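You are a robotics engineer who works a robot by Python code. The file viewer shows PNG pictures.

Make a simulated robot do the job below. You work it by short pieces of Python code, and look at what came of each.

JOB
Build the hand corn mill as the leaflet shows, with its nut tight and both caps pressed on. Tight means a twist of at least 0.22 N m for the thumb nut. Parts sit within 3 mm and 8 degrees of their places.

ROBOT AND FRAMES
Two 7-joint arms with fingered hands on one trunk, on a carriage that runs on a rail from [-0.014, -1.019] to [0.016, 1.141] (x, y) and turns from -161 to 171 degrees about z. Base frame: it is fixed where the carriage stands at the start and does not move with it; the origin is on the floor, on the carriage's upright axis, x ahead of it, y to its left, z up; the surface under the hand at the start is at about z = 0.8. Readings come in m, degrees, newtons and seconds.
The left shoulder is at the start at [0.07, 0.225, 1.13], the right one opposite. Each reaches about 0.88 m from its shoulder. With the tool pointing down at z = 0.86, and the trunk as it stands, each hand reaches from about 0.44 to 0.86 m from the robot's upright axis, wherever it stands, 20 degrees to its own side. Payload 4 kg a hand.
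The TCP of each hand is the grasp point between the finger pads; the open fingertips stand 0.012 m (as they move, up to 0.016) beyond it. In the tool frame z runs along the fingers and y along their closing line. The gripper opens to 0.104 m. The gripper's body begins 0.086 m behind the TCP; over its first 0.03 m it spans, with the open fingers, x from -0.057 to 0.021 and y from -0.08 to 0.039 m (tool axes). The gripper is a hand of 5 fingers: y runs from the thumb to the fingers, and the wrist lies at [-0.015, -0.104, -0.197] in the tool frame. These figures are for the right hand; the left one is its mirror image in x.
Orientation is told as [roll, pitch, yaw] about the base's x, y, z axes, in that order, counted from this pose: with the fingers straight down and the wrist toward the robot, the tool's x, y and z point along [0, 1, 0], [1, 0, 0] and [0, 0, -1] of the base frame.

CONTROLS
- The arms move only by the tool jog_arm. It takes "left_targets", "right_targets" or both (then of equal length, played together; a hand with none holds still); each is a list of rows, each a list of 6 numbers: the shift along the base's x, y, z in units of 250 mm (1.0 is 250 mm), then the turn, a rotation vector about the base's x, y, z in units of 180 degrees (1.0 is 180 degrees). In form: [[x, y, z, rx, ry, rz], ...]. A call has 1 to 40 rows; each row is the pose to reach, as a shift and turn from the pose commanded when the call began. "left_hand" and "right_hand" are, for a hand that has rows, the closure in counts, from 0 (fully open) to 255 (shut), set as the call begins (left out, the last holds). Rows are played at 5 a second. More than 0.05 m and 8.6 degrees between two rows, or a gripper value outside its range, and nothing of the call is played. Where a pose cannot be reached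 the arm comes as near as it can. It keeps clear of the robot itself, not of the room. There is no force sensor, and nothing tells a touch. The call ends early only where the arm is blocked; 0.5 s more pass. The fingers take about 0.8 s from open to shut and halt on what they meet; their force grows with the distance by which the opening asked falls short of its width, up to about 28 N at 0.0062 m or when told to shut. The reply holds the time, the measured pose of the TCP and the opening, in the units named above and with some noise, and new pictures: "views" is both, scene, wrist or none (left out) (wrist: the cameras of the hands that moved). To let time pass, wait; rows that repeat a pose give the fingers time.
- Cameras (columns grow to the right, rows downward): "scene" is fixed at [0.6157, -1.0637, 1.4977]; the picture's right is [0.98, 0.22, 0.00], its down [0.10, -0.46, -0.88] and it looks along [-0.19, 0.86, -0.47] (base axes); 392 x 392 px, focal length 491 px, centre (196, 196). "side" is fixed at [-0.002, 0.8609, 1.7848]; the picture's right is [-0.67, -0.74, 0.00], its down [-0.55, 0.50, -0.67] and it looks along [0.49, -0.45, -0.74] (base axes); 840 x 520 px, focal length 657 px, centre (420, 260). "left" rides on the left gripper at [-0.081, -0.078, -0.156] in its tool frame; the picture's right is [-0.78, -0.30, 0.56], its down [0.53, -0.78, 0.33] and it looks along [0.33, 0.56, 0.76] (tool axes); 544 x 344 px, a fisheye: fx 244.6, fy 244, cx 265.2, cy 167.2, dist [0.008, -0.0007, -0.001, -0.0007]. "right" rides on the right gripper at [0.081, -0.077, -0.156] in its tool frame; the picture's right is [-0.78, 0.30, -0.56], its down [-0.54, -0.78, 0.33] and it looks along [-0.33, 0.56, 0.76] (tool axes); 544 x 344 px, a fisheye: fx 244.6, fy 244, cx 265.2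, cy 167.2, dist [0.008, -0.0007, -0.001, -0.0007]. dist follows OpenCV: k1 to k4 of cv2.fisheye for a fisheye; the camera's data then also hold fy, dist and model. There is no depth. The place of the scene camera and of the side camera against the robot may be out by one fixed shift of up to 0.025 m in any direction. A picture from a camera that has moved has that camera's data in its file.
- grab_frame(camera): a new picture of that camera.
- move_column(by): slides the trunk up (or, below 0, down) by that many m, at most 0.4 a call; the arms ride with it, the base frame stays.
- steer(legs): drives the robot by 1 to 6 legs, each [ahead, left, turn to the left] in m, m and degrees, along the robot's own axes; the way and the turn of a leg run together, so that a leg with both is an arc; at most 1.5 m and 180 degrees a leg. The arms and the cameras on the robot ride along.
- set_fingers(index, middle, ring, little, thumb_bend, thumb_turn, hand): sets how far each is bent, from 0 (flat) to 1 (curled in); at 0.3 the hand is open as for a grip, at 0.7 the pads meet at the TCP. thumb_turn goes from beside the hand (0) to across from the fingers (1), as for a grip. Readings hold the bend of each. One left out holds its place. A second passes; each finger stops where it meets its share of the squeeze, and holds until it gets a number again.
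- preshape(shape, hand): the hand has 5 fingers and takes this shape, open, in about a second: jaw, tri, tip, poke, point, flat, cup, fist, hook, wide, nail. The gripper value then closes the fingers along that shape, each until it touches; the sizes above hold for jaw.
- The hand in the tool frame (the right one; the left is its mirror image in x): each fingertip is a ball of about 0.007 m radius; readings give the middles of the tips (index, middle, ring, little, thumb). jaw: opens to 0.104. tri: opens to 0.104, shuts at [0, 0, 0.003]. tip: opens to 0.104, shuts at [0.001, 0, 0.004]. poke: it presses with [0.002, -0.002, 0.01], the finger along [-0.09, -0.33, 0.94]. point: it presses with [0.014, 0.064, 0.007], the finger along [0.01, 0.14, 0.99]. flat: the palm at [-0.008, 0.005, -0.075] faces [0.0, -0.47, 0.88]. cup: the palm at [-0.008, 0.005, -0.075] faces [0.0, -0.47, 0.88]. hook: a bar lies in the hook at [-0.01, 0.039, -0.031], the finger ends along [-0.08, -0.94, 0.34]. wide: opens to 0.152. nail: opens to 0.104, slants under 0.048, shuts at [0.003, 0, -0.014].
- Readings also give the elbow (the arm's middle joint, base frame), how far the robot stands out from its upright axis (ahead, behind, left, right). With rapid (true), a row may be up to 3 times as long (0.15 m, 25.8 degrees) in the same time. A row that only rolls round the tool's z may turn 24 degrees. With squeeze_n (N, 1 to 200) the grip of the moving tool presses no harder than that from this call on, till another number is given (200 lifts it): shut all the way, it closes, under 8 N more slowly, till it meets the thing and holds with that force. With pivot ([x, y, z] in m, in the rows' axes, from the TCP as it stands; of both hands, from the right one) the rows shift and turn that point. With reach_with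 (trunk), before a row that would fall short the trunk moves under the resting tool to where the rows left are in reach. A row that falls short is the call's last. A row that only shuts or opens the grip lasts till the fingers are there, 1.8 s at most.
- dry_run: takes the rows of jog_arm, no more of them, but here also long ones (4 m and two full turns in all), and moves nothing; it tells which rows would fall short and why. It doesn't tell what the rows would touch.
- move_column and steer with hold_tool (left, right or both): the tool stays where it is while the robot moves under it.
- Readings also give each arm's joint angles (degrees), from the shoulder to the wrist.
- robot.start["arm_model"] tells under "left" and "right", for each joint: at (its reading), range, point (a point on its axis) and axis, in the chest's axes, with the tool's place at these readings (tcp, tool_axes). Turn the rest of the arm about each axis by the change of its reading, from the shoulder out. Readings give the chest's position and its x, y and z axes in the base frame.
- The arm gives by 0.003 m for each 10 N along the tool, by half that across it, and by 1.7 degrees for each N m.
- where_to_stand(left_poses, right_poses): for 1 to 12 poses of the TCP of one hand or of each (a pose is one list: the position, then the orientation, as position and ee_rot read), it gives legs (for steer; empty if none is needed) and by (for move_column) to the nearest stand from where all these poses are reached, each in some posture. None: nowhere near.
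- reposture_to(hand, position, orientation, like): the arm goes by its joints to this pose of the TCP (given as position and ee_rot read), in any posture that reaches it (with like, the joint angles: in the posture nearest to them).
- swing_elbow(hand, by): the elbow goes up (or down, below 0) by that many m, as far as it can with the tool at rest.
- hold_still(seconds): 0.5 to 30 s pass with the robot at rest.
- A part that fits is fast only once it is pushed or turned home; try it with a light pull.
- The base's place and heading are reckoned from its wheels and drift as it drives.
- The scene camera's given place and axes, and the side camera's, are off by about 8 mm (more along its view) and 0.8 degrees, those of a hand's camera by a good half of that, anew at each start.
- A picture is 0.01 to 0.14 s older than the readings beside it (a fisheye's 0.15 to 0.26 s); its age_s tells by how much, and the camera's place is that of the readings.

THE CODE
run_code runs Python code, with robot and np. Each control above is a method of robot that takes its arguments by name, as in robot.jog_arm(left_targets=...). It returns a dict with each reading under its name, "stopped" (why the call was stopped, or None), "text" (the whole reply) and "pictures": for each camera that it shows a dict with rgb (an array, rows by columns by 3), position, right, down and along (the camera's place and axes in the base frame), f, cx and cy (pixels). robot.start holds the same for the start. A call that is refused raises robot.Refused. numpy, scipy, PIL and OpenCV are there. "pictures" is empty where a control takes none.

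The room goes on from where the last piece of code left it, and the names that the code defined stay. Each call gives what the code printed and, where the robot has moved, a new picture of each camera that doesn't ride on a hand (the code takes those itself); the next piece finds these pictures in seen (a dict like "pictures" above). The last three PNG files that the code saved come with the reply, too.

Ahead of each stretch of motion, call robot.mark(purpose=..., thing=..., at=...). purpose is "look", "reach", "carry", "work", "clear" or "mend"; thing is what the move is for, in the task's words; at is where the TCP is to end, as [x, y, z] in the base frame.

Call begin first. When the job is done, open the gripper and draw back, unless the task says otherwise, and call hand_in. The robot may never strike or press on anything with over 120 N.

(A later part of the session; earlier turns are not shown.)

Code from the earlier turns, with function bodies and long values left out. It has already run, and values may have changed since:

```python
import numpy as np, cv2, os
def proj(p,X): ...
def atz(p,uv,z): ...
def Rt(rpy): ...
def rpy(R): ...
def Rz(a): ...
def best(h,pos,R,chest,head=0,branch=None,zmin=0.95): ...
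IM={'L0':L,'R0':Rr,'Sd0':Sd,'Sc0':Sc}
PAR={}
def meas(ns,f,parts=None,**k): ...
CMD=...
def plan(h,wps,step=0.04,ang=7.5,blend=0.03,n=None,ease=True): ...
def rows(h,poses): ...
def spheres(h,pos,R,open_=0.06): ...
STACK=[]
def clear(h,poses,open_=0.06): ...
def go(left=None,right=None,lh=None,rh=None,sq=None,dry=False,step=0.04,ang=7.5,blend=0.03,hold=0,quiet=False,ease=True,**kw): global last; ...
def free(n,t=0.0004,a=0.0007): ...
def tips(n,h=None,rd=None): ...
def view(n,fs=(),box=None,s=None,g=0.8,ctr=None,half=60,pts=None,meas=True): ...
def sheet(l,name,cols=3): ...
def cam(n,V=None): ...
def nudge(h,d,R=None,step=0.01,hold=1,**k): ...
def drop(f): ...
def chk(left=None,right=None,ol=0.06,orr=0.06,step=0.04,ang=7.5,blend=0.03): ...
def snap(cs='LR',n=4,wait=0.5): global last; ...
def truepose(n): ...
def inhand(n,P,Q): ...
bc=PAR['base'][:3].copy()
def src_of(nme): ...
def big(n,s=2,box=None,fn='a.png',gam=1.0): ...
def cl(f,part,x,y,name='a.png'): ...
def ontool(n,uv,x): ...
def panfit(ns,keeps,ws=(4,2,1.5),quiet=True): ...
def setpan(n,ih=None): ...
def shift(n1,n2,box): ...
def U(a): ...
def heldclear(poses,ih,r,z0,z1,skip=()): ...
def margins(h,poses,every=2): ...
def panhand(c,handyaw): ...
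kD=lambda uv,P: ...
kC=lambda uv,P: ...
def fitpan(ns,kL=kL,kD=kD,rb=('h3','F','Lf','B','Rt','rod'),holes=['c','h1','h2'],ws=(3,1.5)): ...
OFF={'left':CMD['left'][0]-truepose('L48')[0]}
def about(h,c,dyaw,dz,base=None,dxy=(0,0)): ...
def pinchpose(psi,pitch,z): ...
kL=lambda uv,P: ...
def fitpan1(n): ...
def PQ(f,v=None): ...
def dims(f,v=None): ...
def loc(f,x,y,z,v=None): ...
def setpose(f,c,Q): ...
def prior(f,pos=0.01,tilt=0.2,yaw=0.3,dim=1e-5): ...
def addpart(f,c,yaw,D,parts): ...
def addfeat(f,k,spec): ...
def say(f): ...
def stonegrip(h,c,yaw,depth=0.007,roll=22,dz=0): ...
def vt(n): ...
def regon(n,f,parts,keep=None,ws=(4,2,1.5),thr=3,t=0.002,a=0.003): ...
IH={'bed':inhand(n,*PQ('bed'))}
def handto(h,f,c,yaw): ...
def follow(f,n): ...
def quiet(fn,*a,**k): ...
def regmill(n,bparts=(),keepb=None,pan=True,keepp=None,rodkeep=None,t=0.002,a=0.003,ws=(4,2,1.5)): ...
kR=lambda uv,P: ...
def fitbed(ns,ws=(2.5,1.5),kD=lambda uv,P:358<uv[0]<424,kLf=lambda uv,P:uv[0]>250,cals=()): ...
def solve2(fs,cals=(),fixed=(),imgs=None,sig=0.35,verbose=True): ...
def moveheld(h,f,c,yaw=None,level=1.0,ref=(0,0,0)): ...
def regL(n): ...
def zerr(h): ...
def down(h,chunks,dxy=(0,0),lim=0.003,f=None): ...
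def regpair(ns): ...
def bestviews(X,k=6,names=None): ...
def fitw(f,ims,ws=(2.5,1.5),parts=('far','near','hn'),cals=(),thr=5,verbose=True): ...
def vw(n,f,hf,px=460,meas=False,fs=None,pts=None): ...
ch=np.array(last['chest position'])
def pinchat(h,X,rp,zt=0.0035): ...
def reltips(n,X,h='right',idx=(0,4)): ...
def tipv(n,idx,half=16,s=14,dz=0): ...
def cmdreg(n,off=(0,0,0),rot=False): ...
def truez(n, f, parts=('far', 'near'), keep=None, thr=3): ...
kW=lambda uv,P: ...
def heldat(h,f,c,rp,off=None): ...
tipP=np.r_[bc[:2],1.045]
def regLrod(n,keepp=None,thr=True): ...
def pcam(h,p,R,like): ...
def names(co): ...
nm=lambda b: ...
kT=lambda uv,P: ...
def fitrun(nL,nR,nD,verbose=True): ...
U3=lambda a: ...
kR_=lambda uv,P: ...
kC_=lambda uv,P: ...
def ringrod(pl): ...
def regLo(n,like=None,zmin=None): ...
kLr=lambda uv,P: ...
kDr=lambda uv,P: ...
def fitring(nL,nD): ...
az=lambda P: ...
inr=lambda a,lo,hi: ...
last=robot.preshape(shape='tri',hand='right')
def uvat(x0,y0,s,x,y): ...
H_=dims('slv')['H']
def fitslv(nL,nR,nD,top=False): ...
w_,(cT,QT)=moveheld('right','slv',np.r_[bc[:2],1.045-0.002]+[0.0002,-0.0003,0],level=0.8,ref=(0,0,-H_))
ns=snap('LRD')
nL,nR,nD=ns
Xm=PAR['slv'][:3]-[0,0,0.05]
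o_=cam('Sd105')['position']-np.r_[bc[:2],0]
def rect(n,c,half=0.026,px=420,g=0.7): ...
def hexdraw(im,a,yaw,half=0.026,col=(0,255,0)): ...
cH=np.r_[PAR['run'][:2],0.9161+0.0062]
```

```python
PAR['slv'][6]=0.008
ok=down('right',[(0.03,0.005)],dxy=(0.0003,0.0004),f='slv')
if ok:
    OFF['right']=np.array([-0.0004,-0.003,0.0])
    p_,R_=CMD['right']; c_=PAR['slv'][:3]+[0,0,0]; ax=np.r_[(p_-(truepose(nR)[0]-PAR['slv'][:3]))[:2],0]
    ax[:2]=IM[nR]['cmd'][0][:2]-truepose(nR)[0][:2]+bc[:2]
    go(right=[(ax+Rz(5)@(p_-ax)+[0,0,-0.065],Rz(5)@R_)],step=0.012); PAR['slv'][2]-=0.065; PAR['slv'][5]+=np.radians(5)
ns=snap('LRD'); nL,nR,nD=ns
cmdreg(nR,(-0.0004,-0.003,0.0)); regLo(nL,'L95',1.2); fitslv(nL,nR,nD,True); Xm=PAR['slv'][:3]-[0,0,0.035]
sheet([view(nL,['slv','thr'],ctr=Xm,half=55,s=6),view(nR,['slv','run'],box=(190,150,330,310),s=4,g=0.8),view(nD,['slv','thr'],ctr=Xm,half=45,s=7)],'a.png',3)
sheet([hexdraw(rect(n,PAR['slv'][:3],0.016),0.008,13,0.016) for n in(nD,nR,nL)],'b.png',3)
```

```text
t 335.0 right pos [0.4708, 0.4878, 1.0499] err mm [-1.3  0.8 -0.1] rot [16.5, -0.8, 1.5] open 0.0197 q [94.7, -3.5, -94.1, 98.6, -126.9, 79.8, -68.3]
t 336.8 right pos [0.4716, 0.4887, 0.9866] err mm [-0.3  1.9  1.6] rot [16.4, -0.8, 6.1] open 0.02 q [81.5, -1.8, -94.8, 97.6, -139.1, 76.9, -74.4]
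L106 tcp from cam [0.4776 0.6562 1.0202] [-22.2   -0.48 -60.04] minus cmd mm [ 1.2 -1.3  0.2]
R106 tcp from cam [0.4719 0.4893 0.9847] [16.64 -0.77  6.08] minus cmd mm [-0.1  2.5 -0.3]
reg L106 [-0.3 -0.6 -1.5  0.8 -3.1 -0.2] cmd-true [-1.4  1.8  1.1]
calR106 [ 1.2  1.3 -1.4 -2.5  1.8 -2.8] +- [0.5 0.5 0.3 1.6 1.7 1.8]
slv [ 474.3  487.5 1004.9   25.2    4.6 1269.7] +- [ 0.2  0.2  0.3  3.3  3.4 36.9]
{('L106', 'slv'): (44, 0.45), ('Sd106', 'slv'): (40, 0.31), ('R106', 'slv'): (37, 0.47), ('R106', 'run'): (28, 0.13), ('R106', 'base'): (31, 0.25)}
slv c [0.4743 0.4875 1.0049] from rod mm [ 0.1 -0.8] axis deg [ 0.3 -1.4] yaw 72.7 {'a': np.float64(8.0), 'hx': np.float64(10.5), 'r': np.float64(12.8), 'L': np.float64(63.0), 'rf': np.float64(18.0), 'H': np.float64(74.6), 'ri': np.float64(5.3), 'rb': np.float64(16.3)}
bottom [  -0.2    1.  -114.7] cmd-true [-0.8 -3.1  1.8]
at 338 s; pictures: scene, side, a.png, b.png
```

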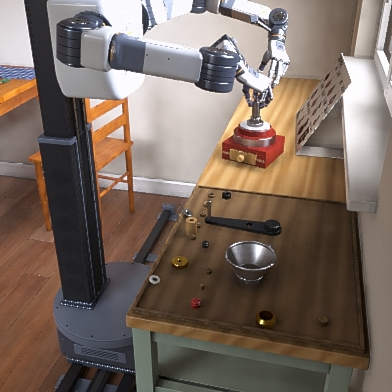

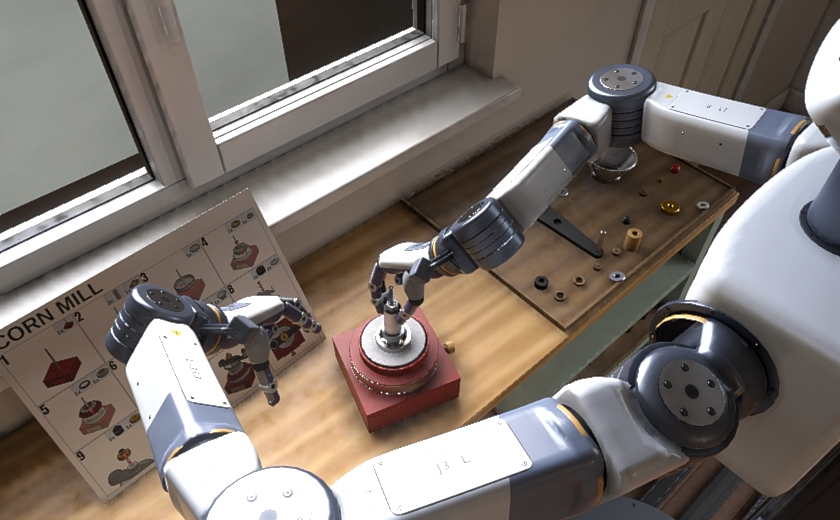

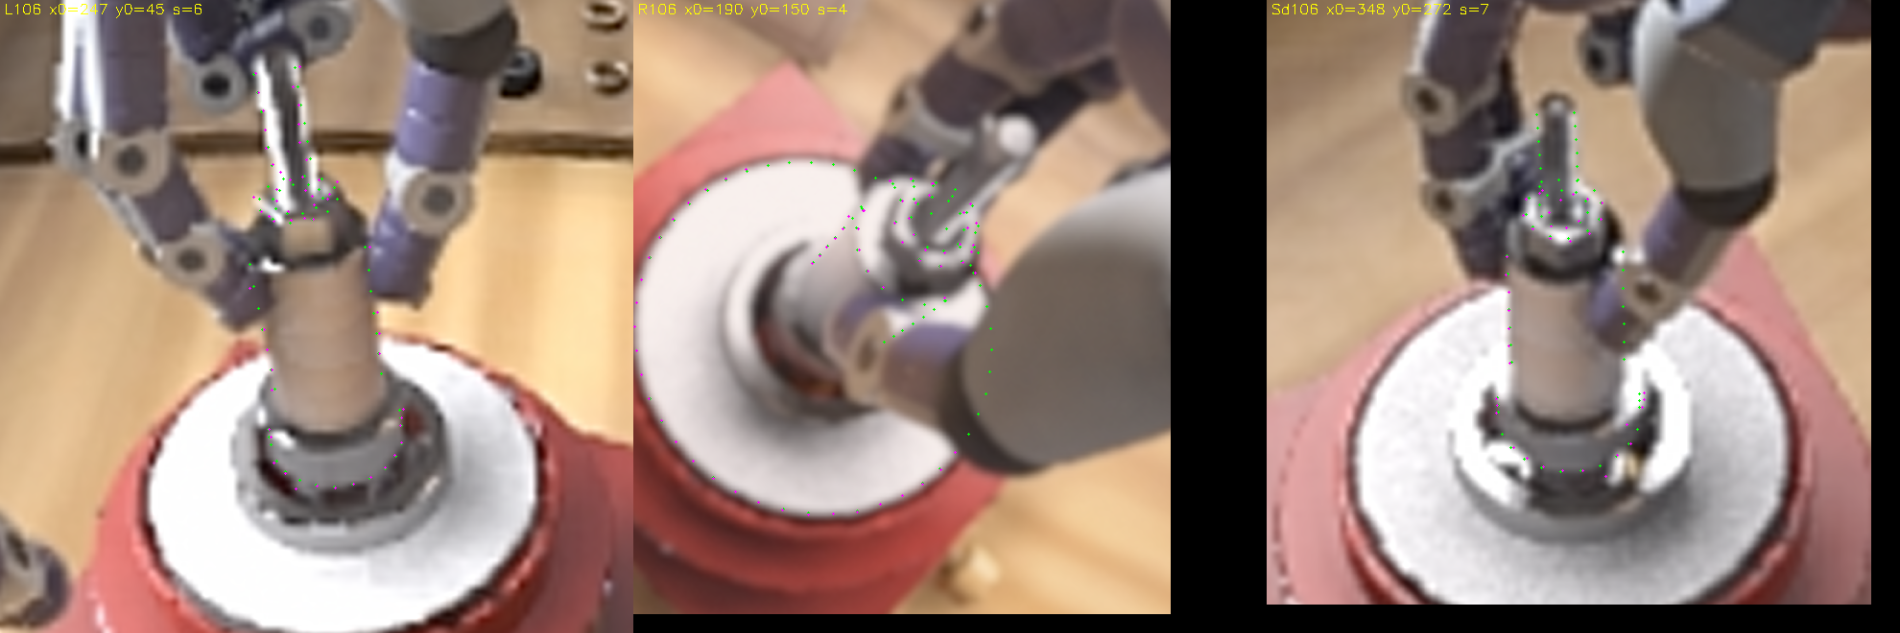

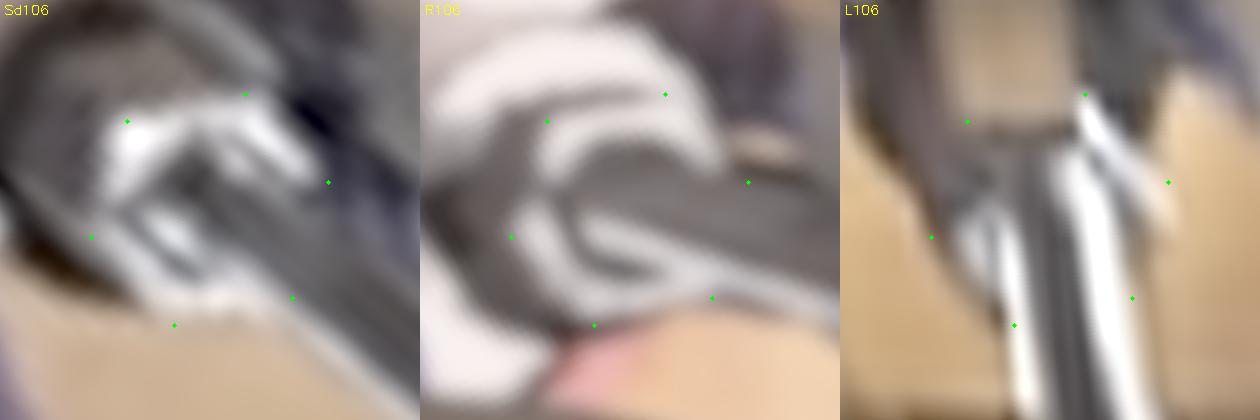

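```python
ok=down('right',[(0.012,0.003)],f='slv')
ns=snap('LRD'); nL,nR,nD=ns
print(shift('L106',nL,(290,72,312,92)), proj(cam('L106'),np.array([PAR['slv'][:3]+[0,0,0.012],PAR['slv'][:3]])), shift('R106',nR,(245,195,280,225)))
cmdreg(nR,(-0.0004,-0.003,0.001)); regLo(nL,'L95',1.2); fitslv(nL,nR,nD,True); Xm=PAR['slv'][:3]-[0,0,0.035]
sheet([view(nL,['slv','thr'],ctr=Xm,half=55,s=6,meas=False),view(nD,['slv','thr'],ctr=Xm,half=45,s=7,meas=False)],'a.png',3)
```

```text
t 341.4 right pos [0.4729, 0.4893, 0.9728] err mm [ 1.   2.5 -0.2] rot [16.6, -0.8, 6.2] open 0.02 q [80.5, -1.7, -95.9, 97.2, -140.3, 76.0, -74.0]
L107 tcp from cam [0.4774 0.6564 1.0202] [-22.21  -0.48 -60.03] minus cmd mm [ 1.  -1.1  0.2]
R107 tcp from cam [0.4738 0.4877 0.9734] [16.56 -0.91  6.07] minus cmd mm [1.9 0.9 0.4]
(array([0.62, 6.21]), 0.643) [[298.2321  79.032 ]
 [299.5087  86.4124]] (array([-0.36, -0.38]), 0.945)
reg L107 [-0.2 -0.5 -1.3  0.9 -2.1  0.9] cmd-true [-1.2  1.4  1.1]
calR107 [-0.2  2.1 -1.2 -0.6  4.4 -2.6] +- [0.4 0.4 0.3 1.6 1.8 1.7]
slv [ 475.8  486.5  990.4   57.8   65.1 1286. ] +- [ 0.2  0.2  0.3  3.8  3.9 45.3]
{('L107', 'slv'): (44, 0.67), ('Sd107', 'slv'): (41, 0.29), ('R107', 'slv'): (30, 0.48), ('R107', 'run'): (27, 0.18), ('R107', 'base'): (30, 0.25)}
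slv c [0.4758 0.4865 0.9904] from rod mm [ 1.6 -1.8] axis deg [ 3.7 -3.3] yaw 73.7 {'a': np.float64(8.0), 'hx': np.float64(10.5), 'r': np.float64(12.8), 'L': np.float64(63.0), 'rf': np.float64(18.0), 'H': np.float64(74.6), 'ri': np.float64(5.3), 'rb': np.float64(16.3)}
bottom [  -3.3    2.5 -129. ] cmd-true [-0.9 -2.7  1.2]
at 343 s; pictures: scene, side, a.png
```

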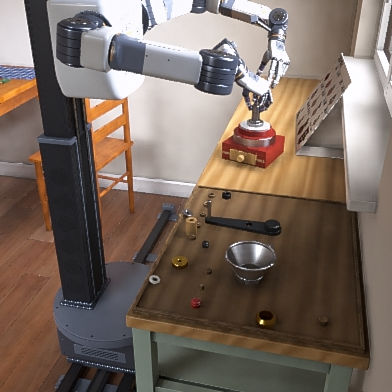

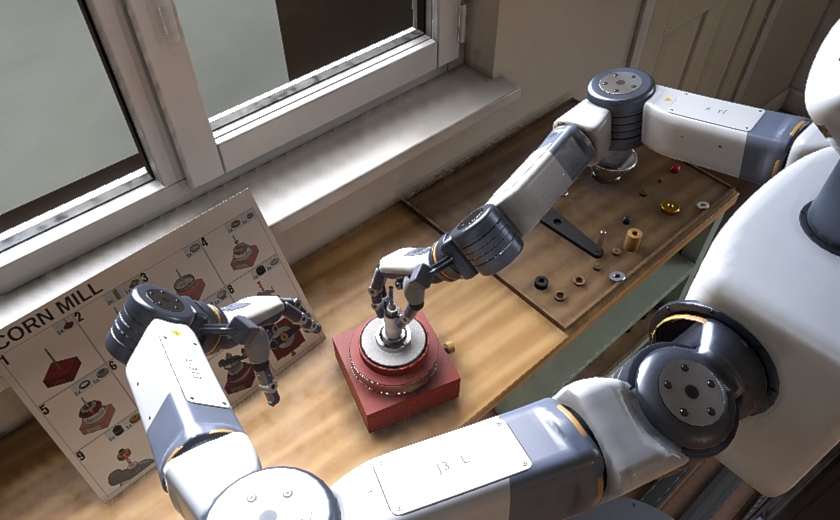

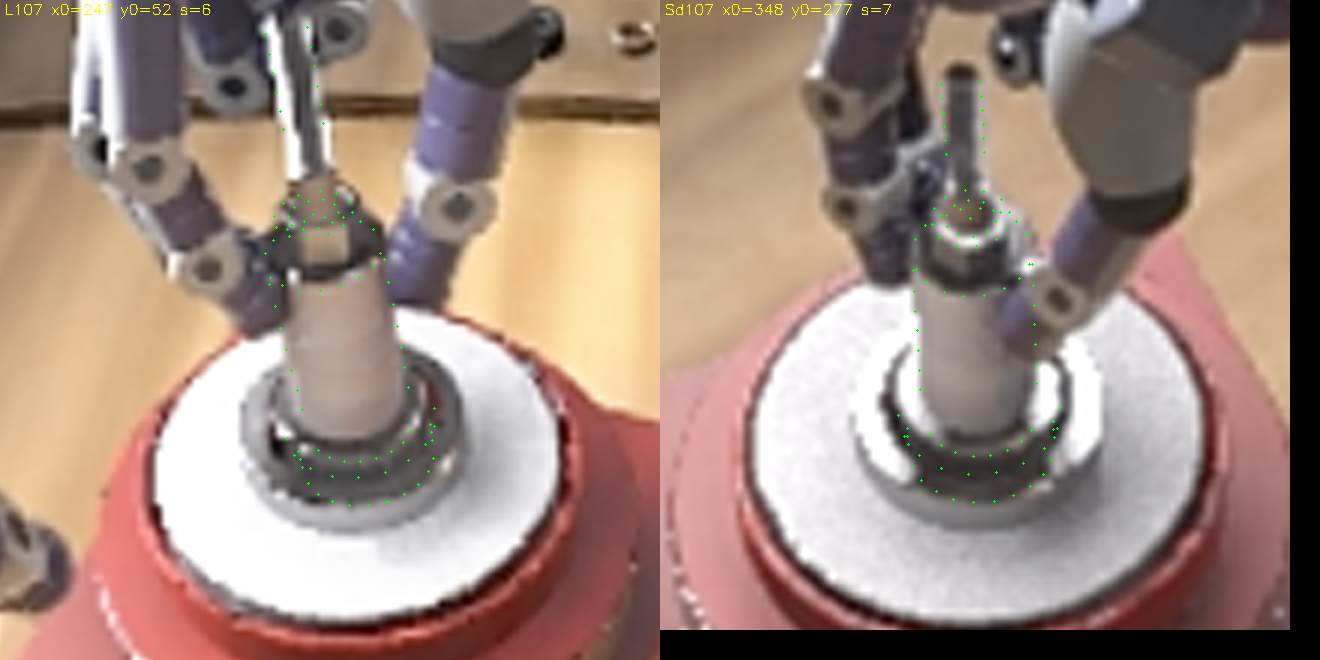

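```python
PAR['slv'][:6]=[bc[0],bc[1],0.993,0,0,np.radians(73)]
ok=down('right',[(0.0055,0.0025)],f='slv')
ns=snap('LRD'); nL,nR,nD=ns
bx=(292,86,310,100)
print(shift('L107',nL,bx), proj(cam('L107'),np.array([PAR['slv'][:3]+[0,0,0.0055],PAR['slv'][:3]])), shift('R107',nR,(245,205,270,228)),shift('L107',nL,(290,118,320,130)))
cmdreg(nR,(-0.0004,-0.003,0.001)); regLo(nL,'L95',1.2); Xm=PAR['slv'][:3]-[0,0,0.035]
sheet([view(n,[],box=(265,45,345,145),s=6) for n in('L106','L107',nL)],'a.png',3)
```

```text
t 345.5 right pos [0.4725, 0.4883, 0.968] err mm [0.6 1.5 0.5] rot [16.5, -0.7, 6.0] open 0.02 q [80.1, -1.8, -96.4, 96.9, -140.9, 75.6, -73.7]
L108 tcp from cam [0.4774 0.6562 1.0203] [-22.2   -0.48 -60.03] minus cmd mm [ 1.  -1.3  0.3]
R108 tcp from cam [0.4713 0.4884 0.9672] [16.65 -0.88  6.12] minus cmd mm [-0.6  1.6 -0.3]
None [[299.5343  86.6356]
 [300.0855  89.9005]] (array([ 0.45, -0.38]), 0.944) (array([-0.1 ,  2.55]), 0.766)
reg L108 [-0.1 -0.6 -1.3  0.5 -2.2  0.4] cmd-true [-1.3  1.8  0.9]
at 347 s; pictures: scene, side, a.png
```

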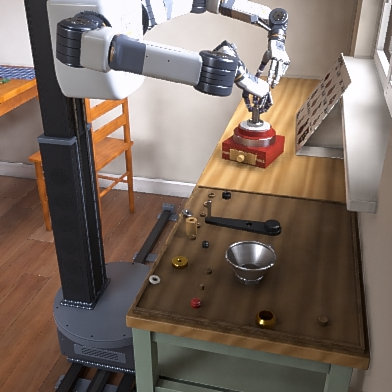

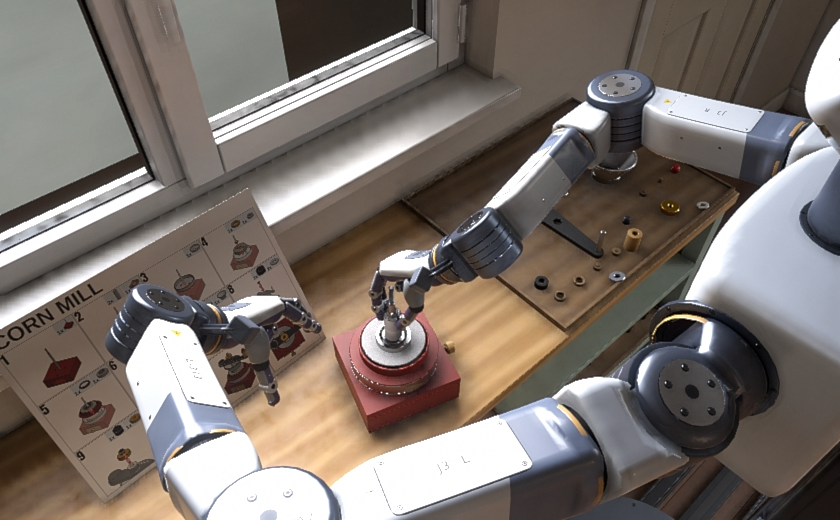

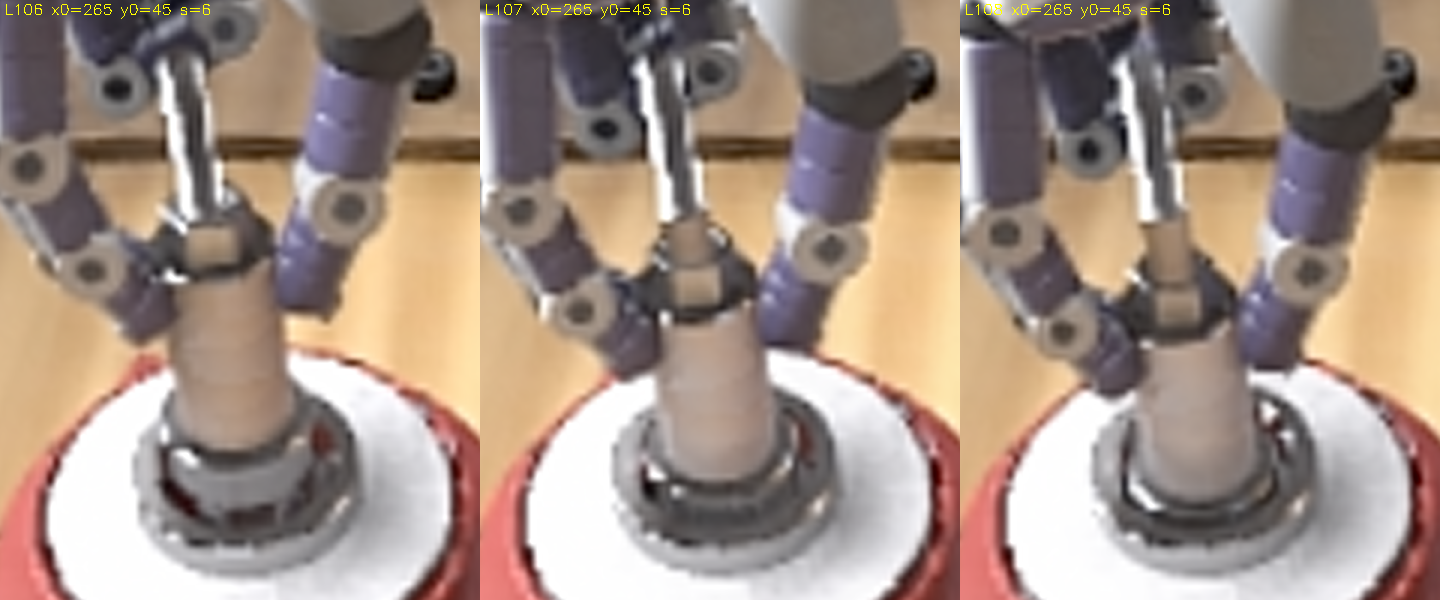

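```python
STACK[:]=[(0.071,0.892),(0.0565,0.9095),(0.05,0.9161),(0.028,0.9282),(0.0128,0.9875)]
p0=CMD['right'][0].copy(); ya=rpy(CMD['right'][1])[2]
w0=[(p0+[0,0,0.008]+0.035*U3(ya-90),None),(p0+[0,0,0.02]+0.10*U3(ya-90),Rt([18,0,3]))]
Xcol=np.array([0.5995,-0.3268,0.829]); Rc=Rt([20,0,-45]); pc=np.r_[Xcol[:2],0.852]+[-0.002,-0.001,0]
wr=[(np.array([0.55,-0.02,1.0]),Rt([20,0,-25])),(pc+[-0.005,0.035,0.085],Rt([20,0,-43])),(pc,Rc)]
print(clear('right',plan('right',w0,0.02),0.035))
robot.mark(purpose='clear',thing='steel sleeve',at=list(map(float,w0[-1][0])))
go(right=[(p0,None)],rh=100,sq=200,hold=0)
go(right=w0,step=0.03,blend=0.02,ease=False)
robot.mark(purpose='reach',thing='brass collar',at=[0.5995,-0.3268,0.822])
pl=plan('right',wr,0.048,8,0.05); print(margins('right',pl),clear('right',pl))
def hopclear(pl,op=0.04):
    m=9
    for p_,R_ in pl:
        Xq,rq=spheres('right',p_,R_,op); m=min(m,(np.hypot(np.maximum(np.hypot(Xq[:,0]-0.55,Xq[:,1]+0.195)-0.057,0),np.maximum(Xq[:,2]-0.87,0))-rq).min())
    return m
print('hopper',hopclear(pl)); assert hopclear(pl)>0.02
go(right=wr,step=0.048,ang=8,blend=0.05)
ns=snap('LRDC'); nL,nR,nD,nC=ns
cmdreg(nR,(-0.002,-0.001,0)); T=tips(nR); regLo(nL,'L95',0.995)
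addpart('col',Xcol,0,dict(ri=0.0133,r=0.020,h=0.018,rt=0.016),{'hole':('circ','0,0,0,ri',16),'eq':('circ','0,0,-h/2,r',20),'top':('circ','0,0,0,rt',16),'bot':('near','0,0,-h,rt',8,60),'cc':('pt','0,0,0')})
sheet([view(nR,['col'],ctr=Xcol,half=50,s=7,pts=T,meas=False,g=0.6),view(nC,['col'],ctr=Xcol,half=35,s=10,pts=T,meas=False,g=0.6),view(nL,['slv'],box=(265,45,345,145),s=7,meas=False),view(nD,['slv'],ctr=Xm,half=45,s=7,meas=False)],'a.png',2)
```

```text
{'rod': (0.014, 0, 12), 'stack3': (0.032, 0, 23), 'stack4': (0.012, 0, 14)}
t 348.4 right pos [0.4725, 0.4882, 0.9683] err mm [0.6 1.4 0.8] rot [16.5, -0.7, 6.0] open 0.0617 q [80.1, -1.8, -96.4, 96.9, -140.9, 75.6, -73.7]
t 349.9 right pos [0.4828, 0.391, 0.9879] err mm [0.3 3.6 0.4] rot [18.3, 0.1, 3.3] open 0.0618 q [82.3, 15.3, -95.2, 112.0, -139.5, 75.2, -72.8]
[29, 22, 18, 19, 23, 32, 39, 46, 49, 51] {'table': (0.033, 17, 18)}
hopper 0.03160256349289099
t 354.6 right pos [0.5971, -0.3273, 0.8556] err mm [-0.4  0.5  3.6] rot [20.2, 0.0, -44.5] open 0.0618 q [69.5, 72.0, -100.4, 66.2, -107.9, 21.1, -115.6]
L109 tcp from cam [0.4774 0.6561 1.0203] [-22.2   -0.47 -60.04] minus cmd mm [ 1.  -1.4  0.3]
R109 tcp from cam [ 0.5965 -0.3276  0.8542] [ 20.09  -0.12 -44.56] minus cmd mm [-1.   0.2  2.2]
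reg L109 [ 0.1 -0.7 -1.3  0.5 -1.9  0.3] cmd-true [-1.4  1.9  0.9]
at 356 s; pictures: scene, side, a.png
```

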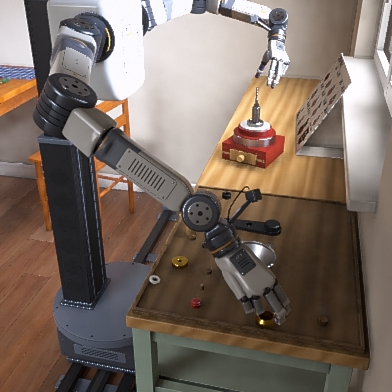

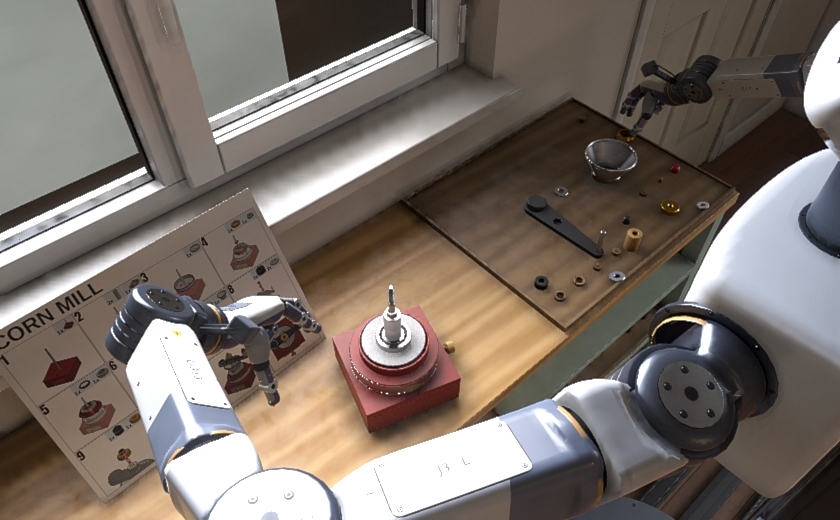

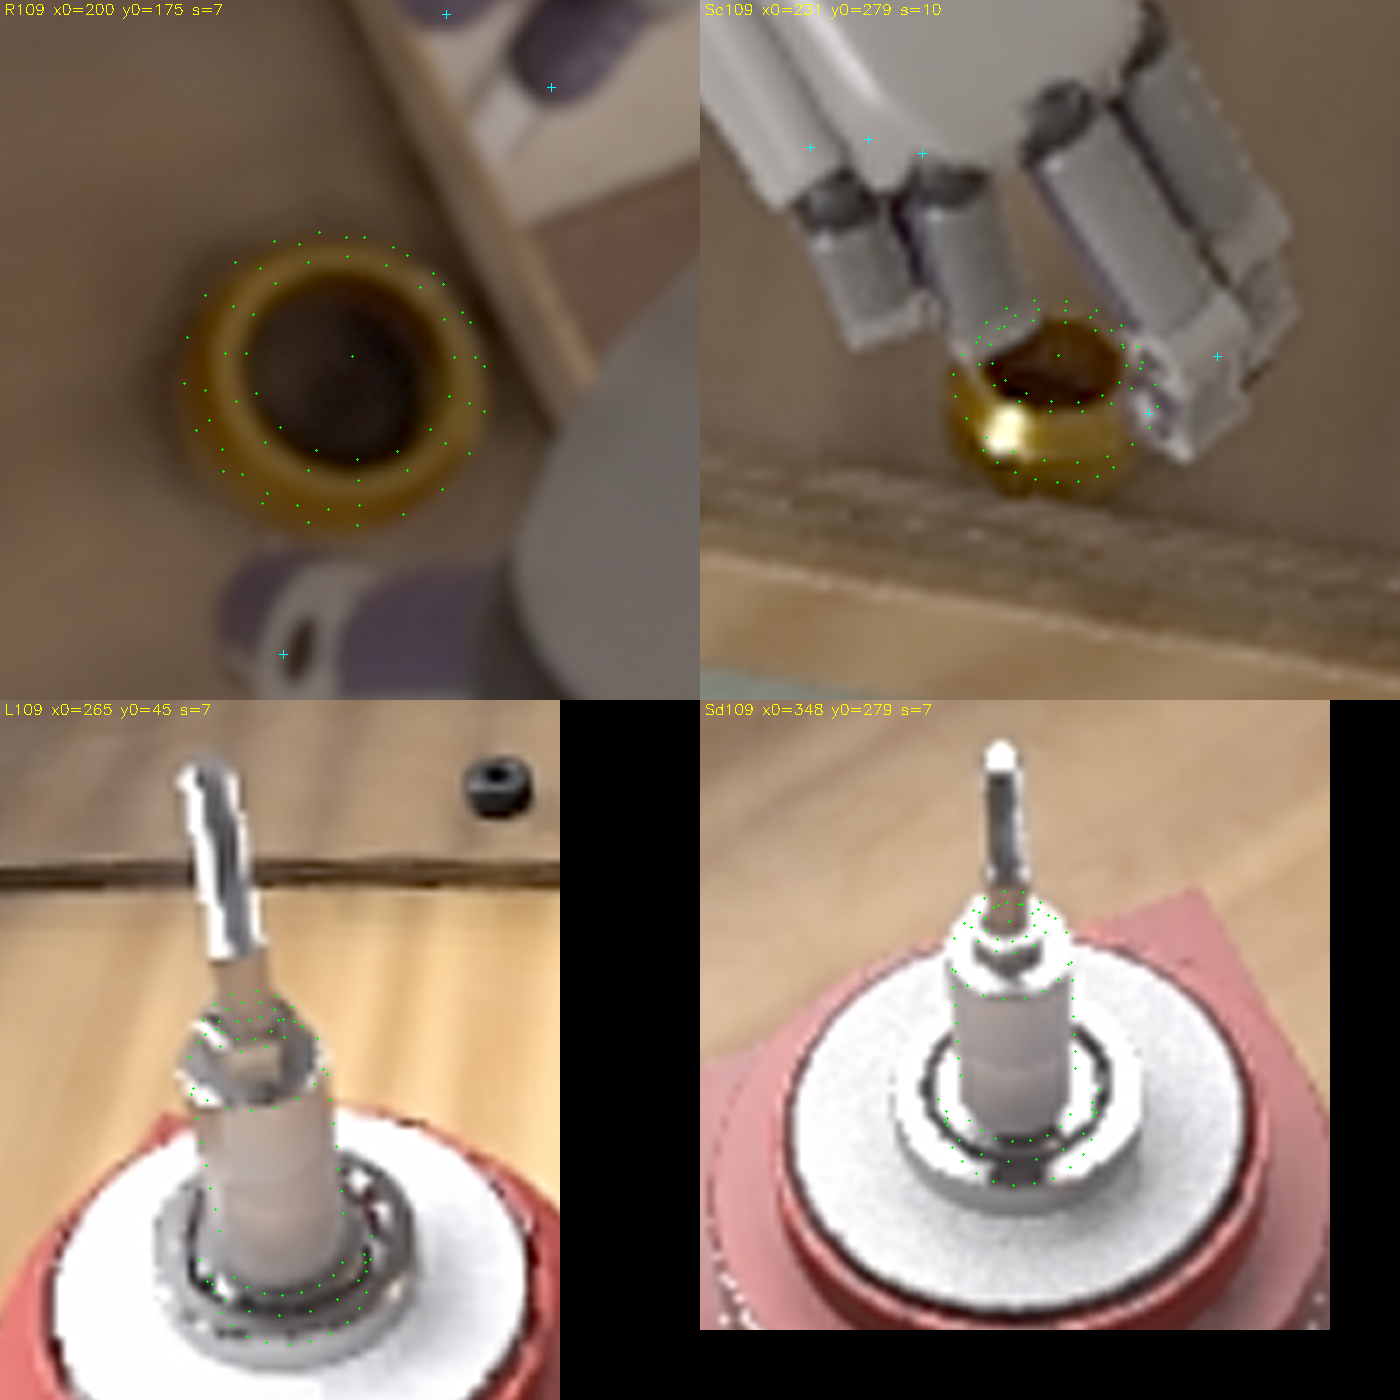

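```python
cmdreg(nR,(-0.002,-0.001,-0.002)); free(nR,0.002,0.002); free('R101',0.0015,0.002)
addfeat('col','eqn',('near','0,0,-h/2,r',10,100))
PAR['col'][:3]=[0.598,-0.327,0.8294]; prior('col',[0.003,0.003,0.0015],1e-4,1e-4,[0.001,0.001,0.001,0.001])
for w in(3,2,1.5):
    meas([nR,'R101','Sc101','Sc97'],'col',['hole'],w=w,thr=4); meas([nR,'R101'],'col',['eq'],w=w,thr=3); meas(['Sc101'],'col',['eq'],w=w,thr=3,keep=lambda uv,P:abs(P[0]-PAR['col'][0])>0.016)
    quiet(solve2,['col'],[nR,'R101'])
solve2(['col'],[nR,'R101']); say('col'); T=reltips(nR,PAR['col'][:3],'right',(0,1,4))
sheet([view(nR,['col'],ctr=Xcol,half=35,s=9,pts=T,g=0.6),view('R101',['col'],ctr=Xcol,half=26,s=12,g=0.6),view('Sc101',['col'],ctr=Xcol,half=20,s=16,g=0.6)],'a.png',3)
```

```text
calR109 [ 2.5 -1.2 -1.6  0.1 -0.6  0.1] +- [0.5 1.1 1.3 2.  1.9 2. ]
calR101 [-1.4 -0.3  2.2 -0.5 -0.6 -0.2] +- [0.8 1.  1.2 1.9 1.9 2. ]
col [ 598.  -328.   827.4    0.     0.    -0. ] +- [0.2 0.9 0.8 0.1 0.1 0.1]
{('R109', 'col'): (24, 0.12), ('R101', 'col'): (29, 0.25), ('Sc101', 'col'): (22, 0.17), ('Sc97', 'col'): (16, 0.1)}
col c [ 0.598  -0.328   0.8274] from rod mm [ 123.8 -816.4] axis deg [ 0. -0.] yaw -0.0 {'ri': np.float64(13.5), 'r': np.float64(19.5), 'h': np.float64(18.8), 'rt': np.float64(16.0)}
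tips rel mm [[ 34.4 -21.1  24.6]
 [ 23.1 -32.6  18.4]
 [-27.3  28.4  21.5]] cmd-true [-1.5  1.  -0.7]
at 356 s; pictures: a.png
```

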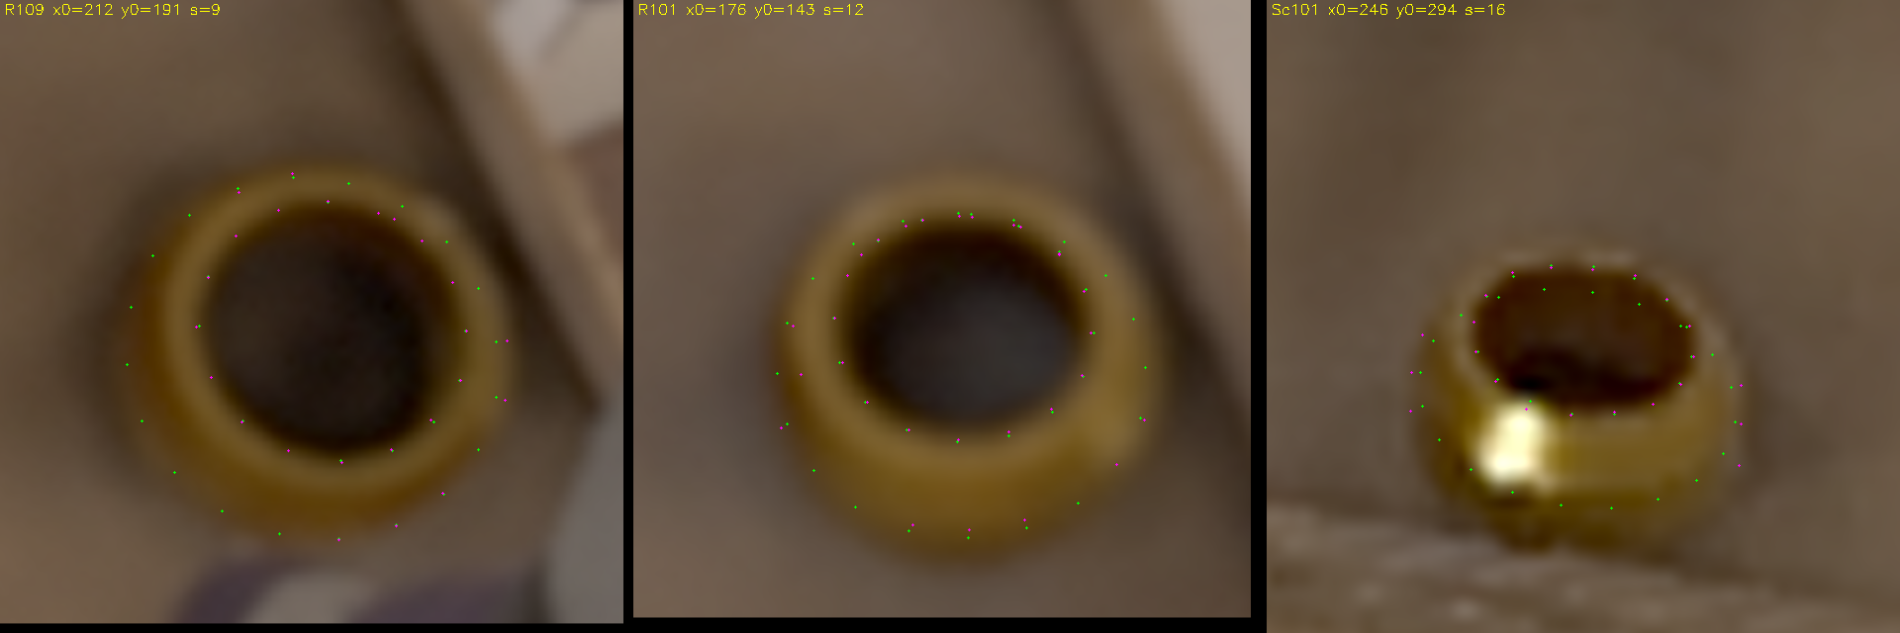

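```python
for x,y in((440,130),(500,250),(560,370)): print(atz(cam(nR),uvat(200,175,7,x,y),0.8174))
for yw_ in(-30,-20,-10,0): print(yw_,[int(best('right',np.array([0.598,-0.328,z_]),Rt([15,0,yw_]),ch,branch=-1)[0]) for z_ in(0.82,0.9)])
PAR['col'][7:9]=[0.0202,0.016]
OFF['right']=np.array([-0.0015,0.001,-0.0015]); Rc=Rt([15,0,-15])
pg=np.r_[PAR['col'][:2],0.8213]+0.0005*U3(75)-0.0005*U3(-15)+OFF['right']
chk(right=[(pg+[0,0,0.026],Rt([16,0,-22])),(pg+[0,0,0.016],Rc),(pg,Rc)],orr=0.035,step=0.01,ang=7)
```

```text
[ 0.627  -0.3591  0.8174]
[ 0.6075 -0.3591  0.8174]
[ 0.5887 -0.3589  0.8174]
-30 [39, 38]
-20 [44, 39]
-10 [33, 40]
0 [13, 37]
right 8 rows {'table': (0.003, 7, 18)}
arm-arm (np.float64(0.828), 0)
right hand would fall short: row 5, 6, 7, 8 (row 5: joint 7 at its end (1 is at the shoulder); short by 0.008 m and 7.0 degrees; another posture of the arm reaches the last pose; with reach_with the robot looks for a place from which the rows are in reach)
right
at 358 s; pictures: scene, side
```

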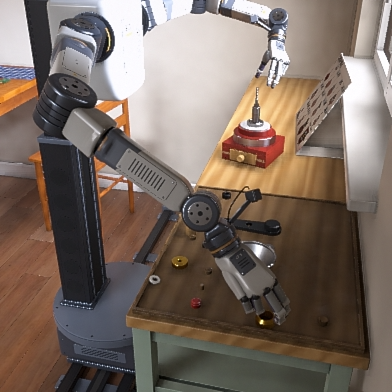

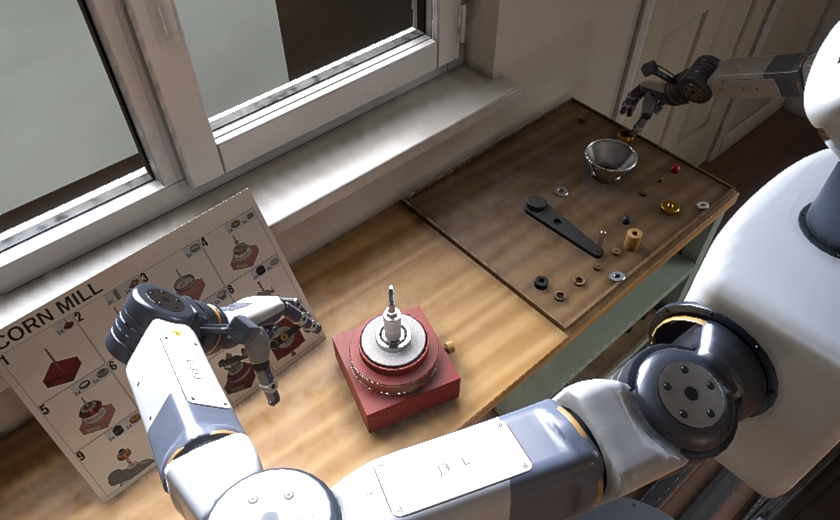

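```python
Rc=Rt([15,0,-28]); pg=np.r_[PAR['col'][:2],0.8213]+0.0005*U3(62)-0.0005*U3(-28)+OFF['right']
wr=[(pg+[0,0,0.018],Rc),(pg,Rc)]
t_=robot.dry_run(right_targets=rows('right',plan('right',wr,0.007,6,0.005)))['text']; print(t_[:200])
assert 'every row is in reach' in t_
go(right=wr,step=0.007,ang=6,blend=0.005,rh=128)
ns=snap('RC'); nR,nC=ns
cmdreg(nR,OFF['right']); regon(nR,'col',['hole'],ws=(3,2),t=0.0015,a=0.001); T=reltips(nR,PAR['col'][:3],'right',(0,1,4)); print(last['right_fingertips'])
sheet([view(nR,['col'],ctr=Xcol,half=60,s=6,pts=T,g=0.6),view(nC,['col'],ctr=Xcol,half=35,s=10,pts=T,meas=False,g=0.6)],'a.png',2)
```

```text
every row is in reach
right fingertips at the last pose, as now bent (base frame): [[0.634, -0.334, 0.818], [0.626, -0.349, 0.815], [0.572, -0.356, 0.866], [0.565, -0.366, 0.87], [0.561, -0.305, 0.817
t 361.8 right pos [0.5966, -0.3241, 0.8224] err mm [0.3 2.3 2.6] rot [15.5, -0.4, -27.8] open 0.0514 q [60.7, 67.1, -91.8, 54.6, -71.0, 20.4, -170.1]
R110 tcp from cam [ 0.5971 -0.3239  0.8214] [ 15.44  -0.51 -27.82] minus cmd mm [0.8 2.4 1.6]
reg R110 [ 1.  -3.  -1.8 -0.1  0.  -0. ] cmd-true [-1.8  0.6  0.2] [ 15.43  -0.51 -27.82]
tips rel mm [[ 33.7  -5.8  -9.4]
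 [ 25.3 -19.5 -13.3]
 [-29.3  17.8 -10.8]] cmd-true [-1.8  0.6  0.2]
[[0.0088, 0.0329, 0.0044], [-0.0077, 0.0319, 0.0039], [-0.025, -0.0068, -0.0548], [-0.0358, -0.0088, -0.0612], [0.0003, -0.0338, 0.0029]]
at 363 s; pictures: scene, side, a.png
```

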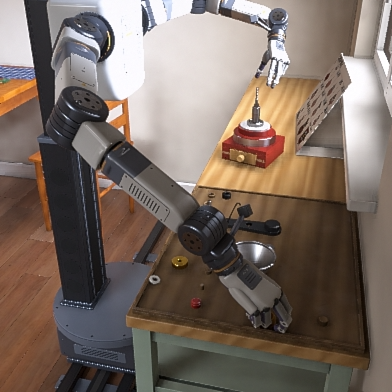

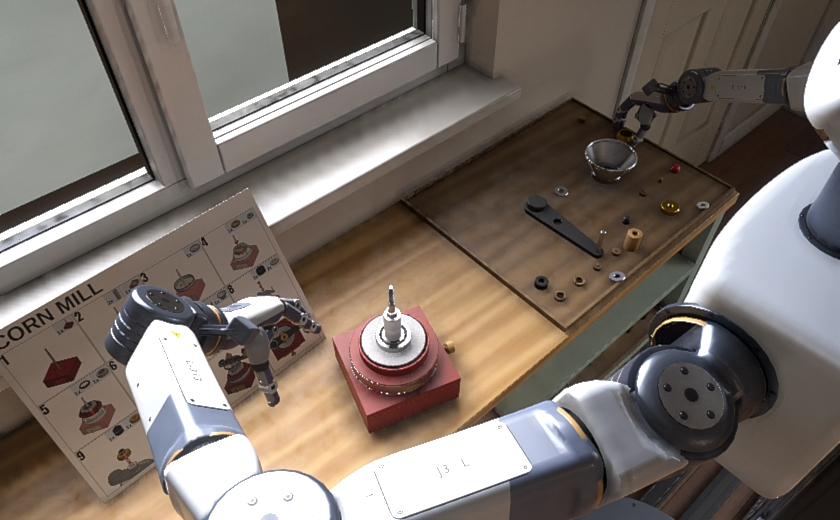

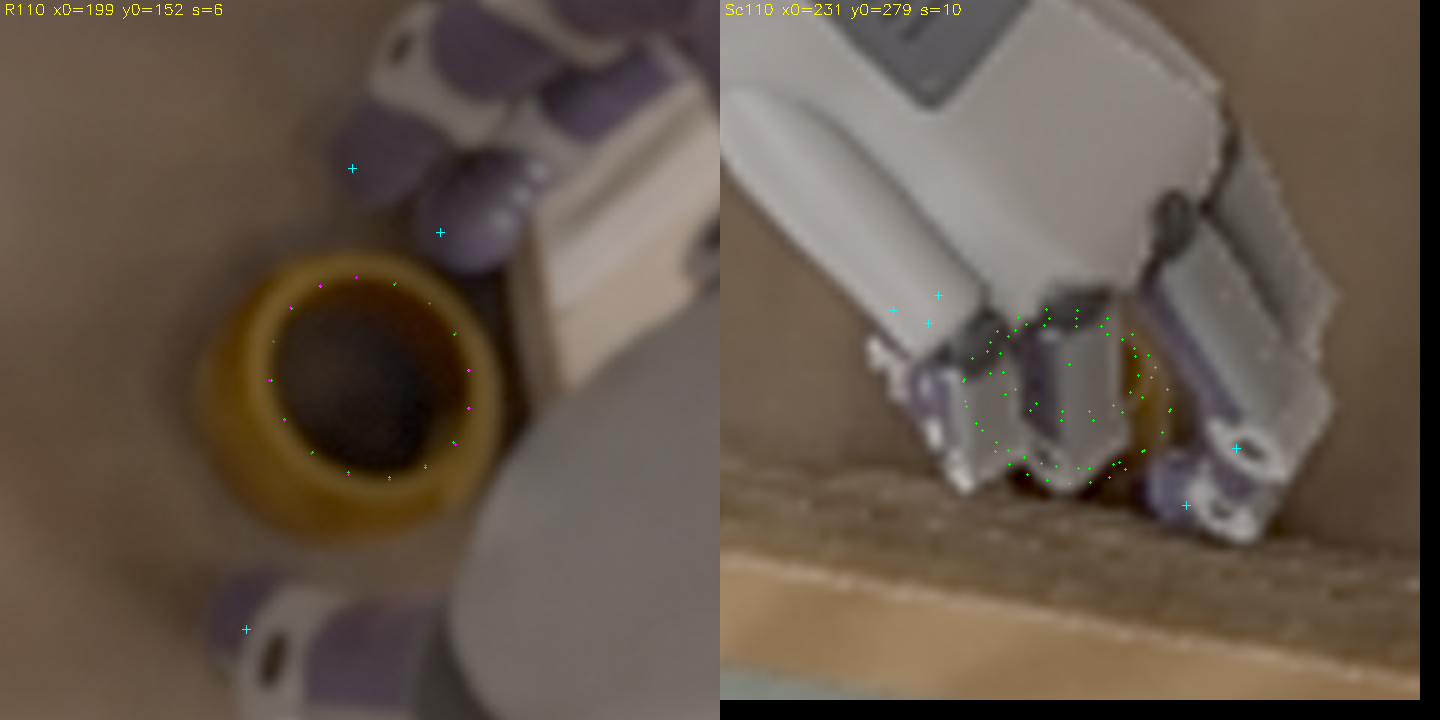

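```python
IH['col']=inhand(nR,*PQ('col'))
go(right=[(CMD['right'][0],None)],rh=255,sq=9,hold=1); print(last['right_fingertips'])
robot.mark(purpose='carry',thing='brass collar',at=[float(bc[0]),float(bc[1]),0.942])
nudge('right',[0,0.002,0.025],step=0.008,hold=0)
ns=snap('RC'); nR,nC=ns
cmdreg(nR,(-0.0018,0.0006,0)); follow('col',nR); T=tips(nR); print(last['right_fingertips'],last['right_opening'])
sheet([view(nR,['col'],ctr=PAR['col'][:3],half=60,s=6,pts=T,g=0.6,meas=False),view(nC,['col'],ctr=PAR['col'][:3],half=35,s=10,pts=T,meas=False,g=0.6)],'a.png',2)
```

```text
t 366.2 right pos [0.5962, -0.3261, 0.8225] err mm [-0.1  0.3  2.7] rot [15.4, -0.4, -27.9] open 0.0328 q [60.7, 67.1, -91.9, 54.6, -71.1, 20.4, -170.1]
[[0.009, 0.0216, 0.0035], [-0.0095, 0.0228, 0.0041], [-0.024, -0.007, -0.0567], [-0.0364, -0.0077, -0.0625], [-0.0002, -0.0263, 0.0041]]
t 367.6 right pos [0.5967, -0.3232, 0.8453] err mm [0.4 1.2 0.5] rot [15.4, -0.1, -27.8] open 0.0319 q [64.6, 69.6, -93.7, 58.8, -76.6, 22.4, -164.0]
R111 tcp from cam [ 0.5954 -0.3236  0.8465] [ 15.38  -0.17 -27.88] minus cmd mm [-0.8  0.8  1.7]
[[0.0078, 0.0167, 0.0028], [-0.0088, 0.0169, 0.0026], [-0.0247, -0.0052, -0.0629], [-0.0374, -0.0061, -0.0695], [-0.0001, -0.0167, 0.002]] 0.023
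at 369 s; pictures: scene, side, a.png
```

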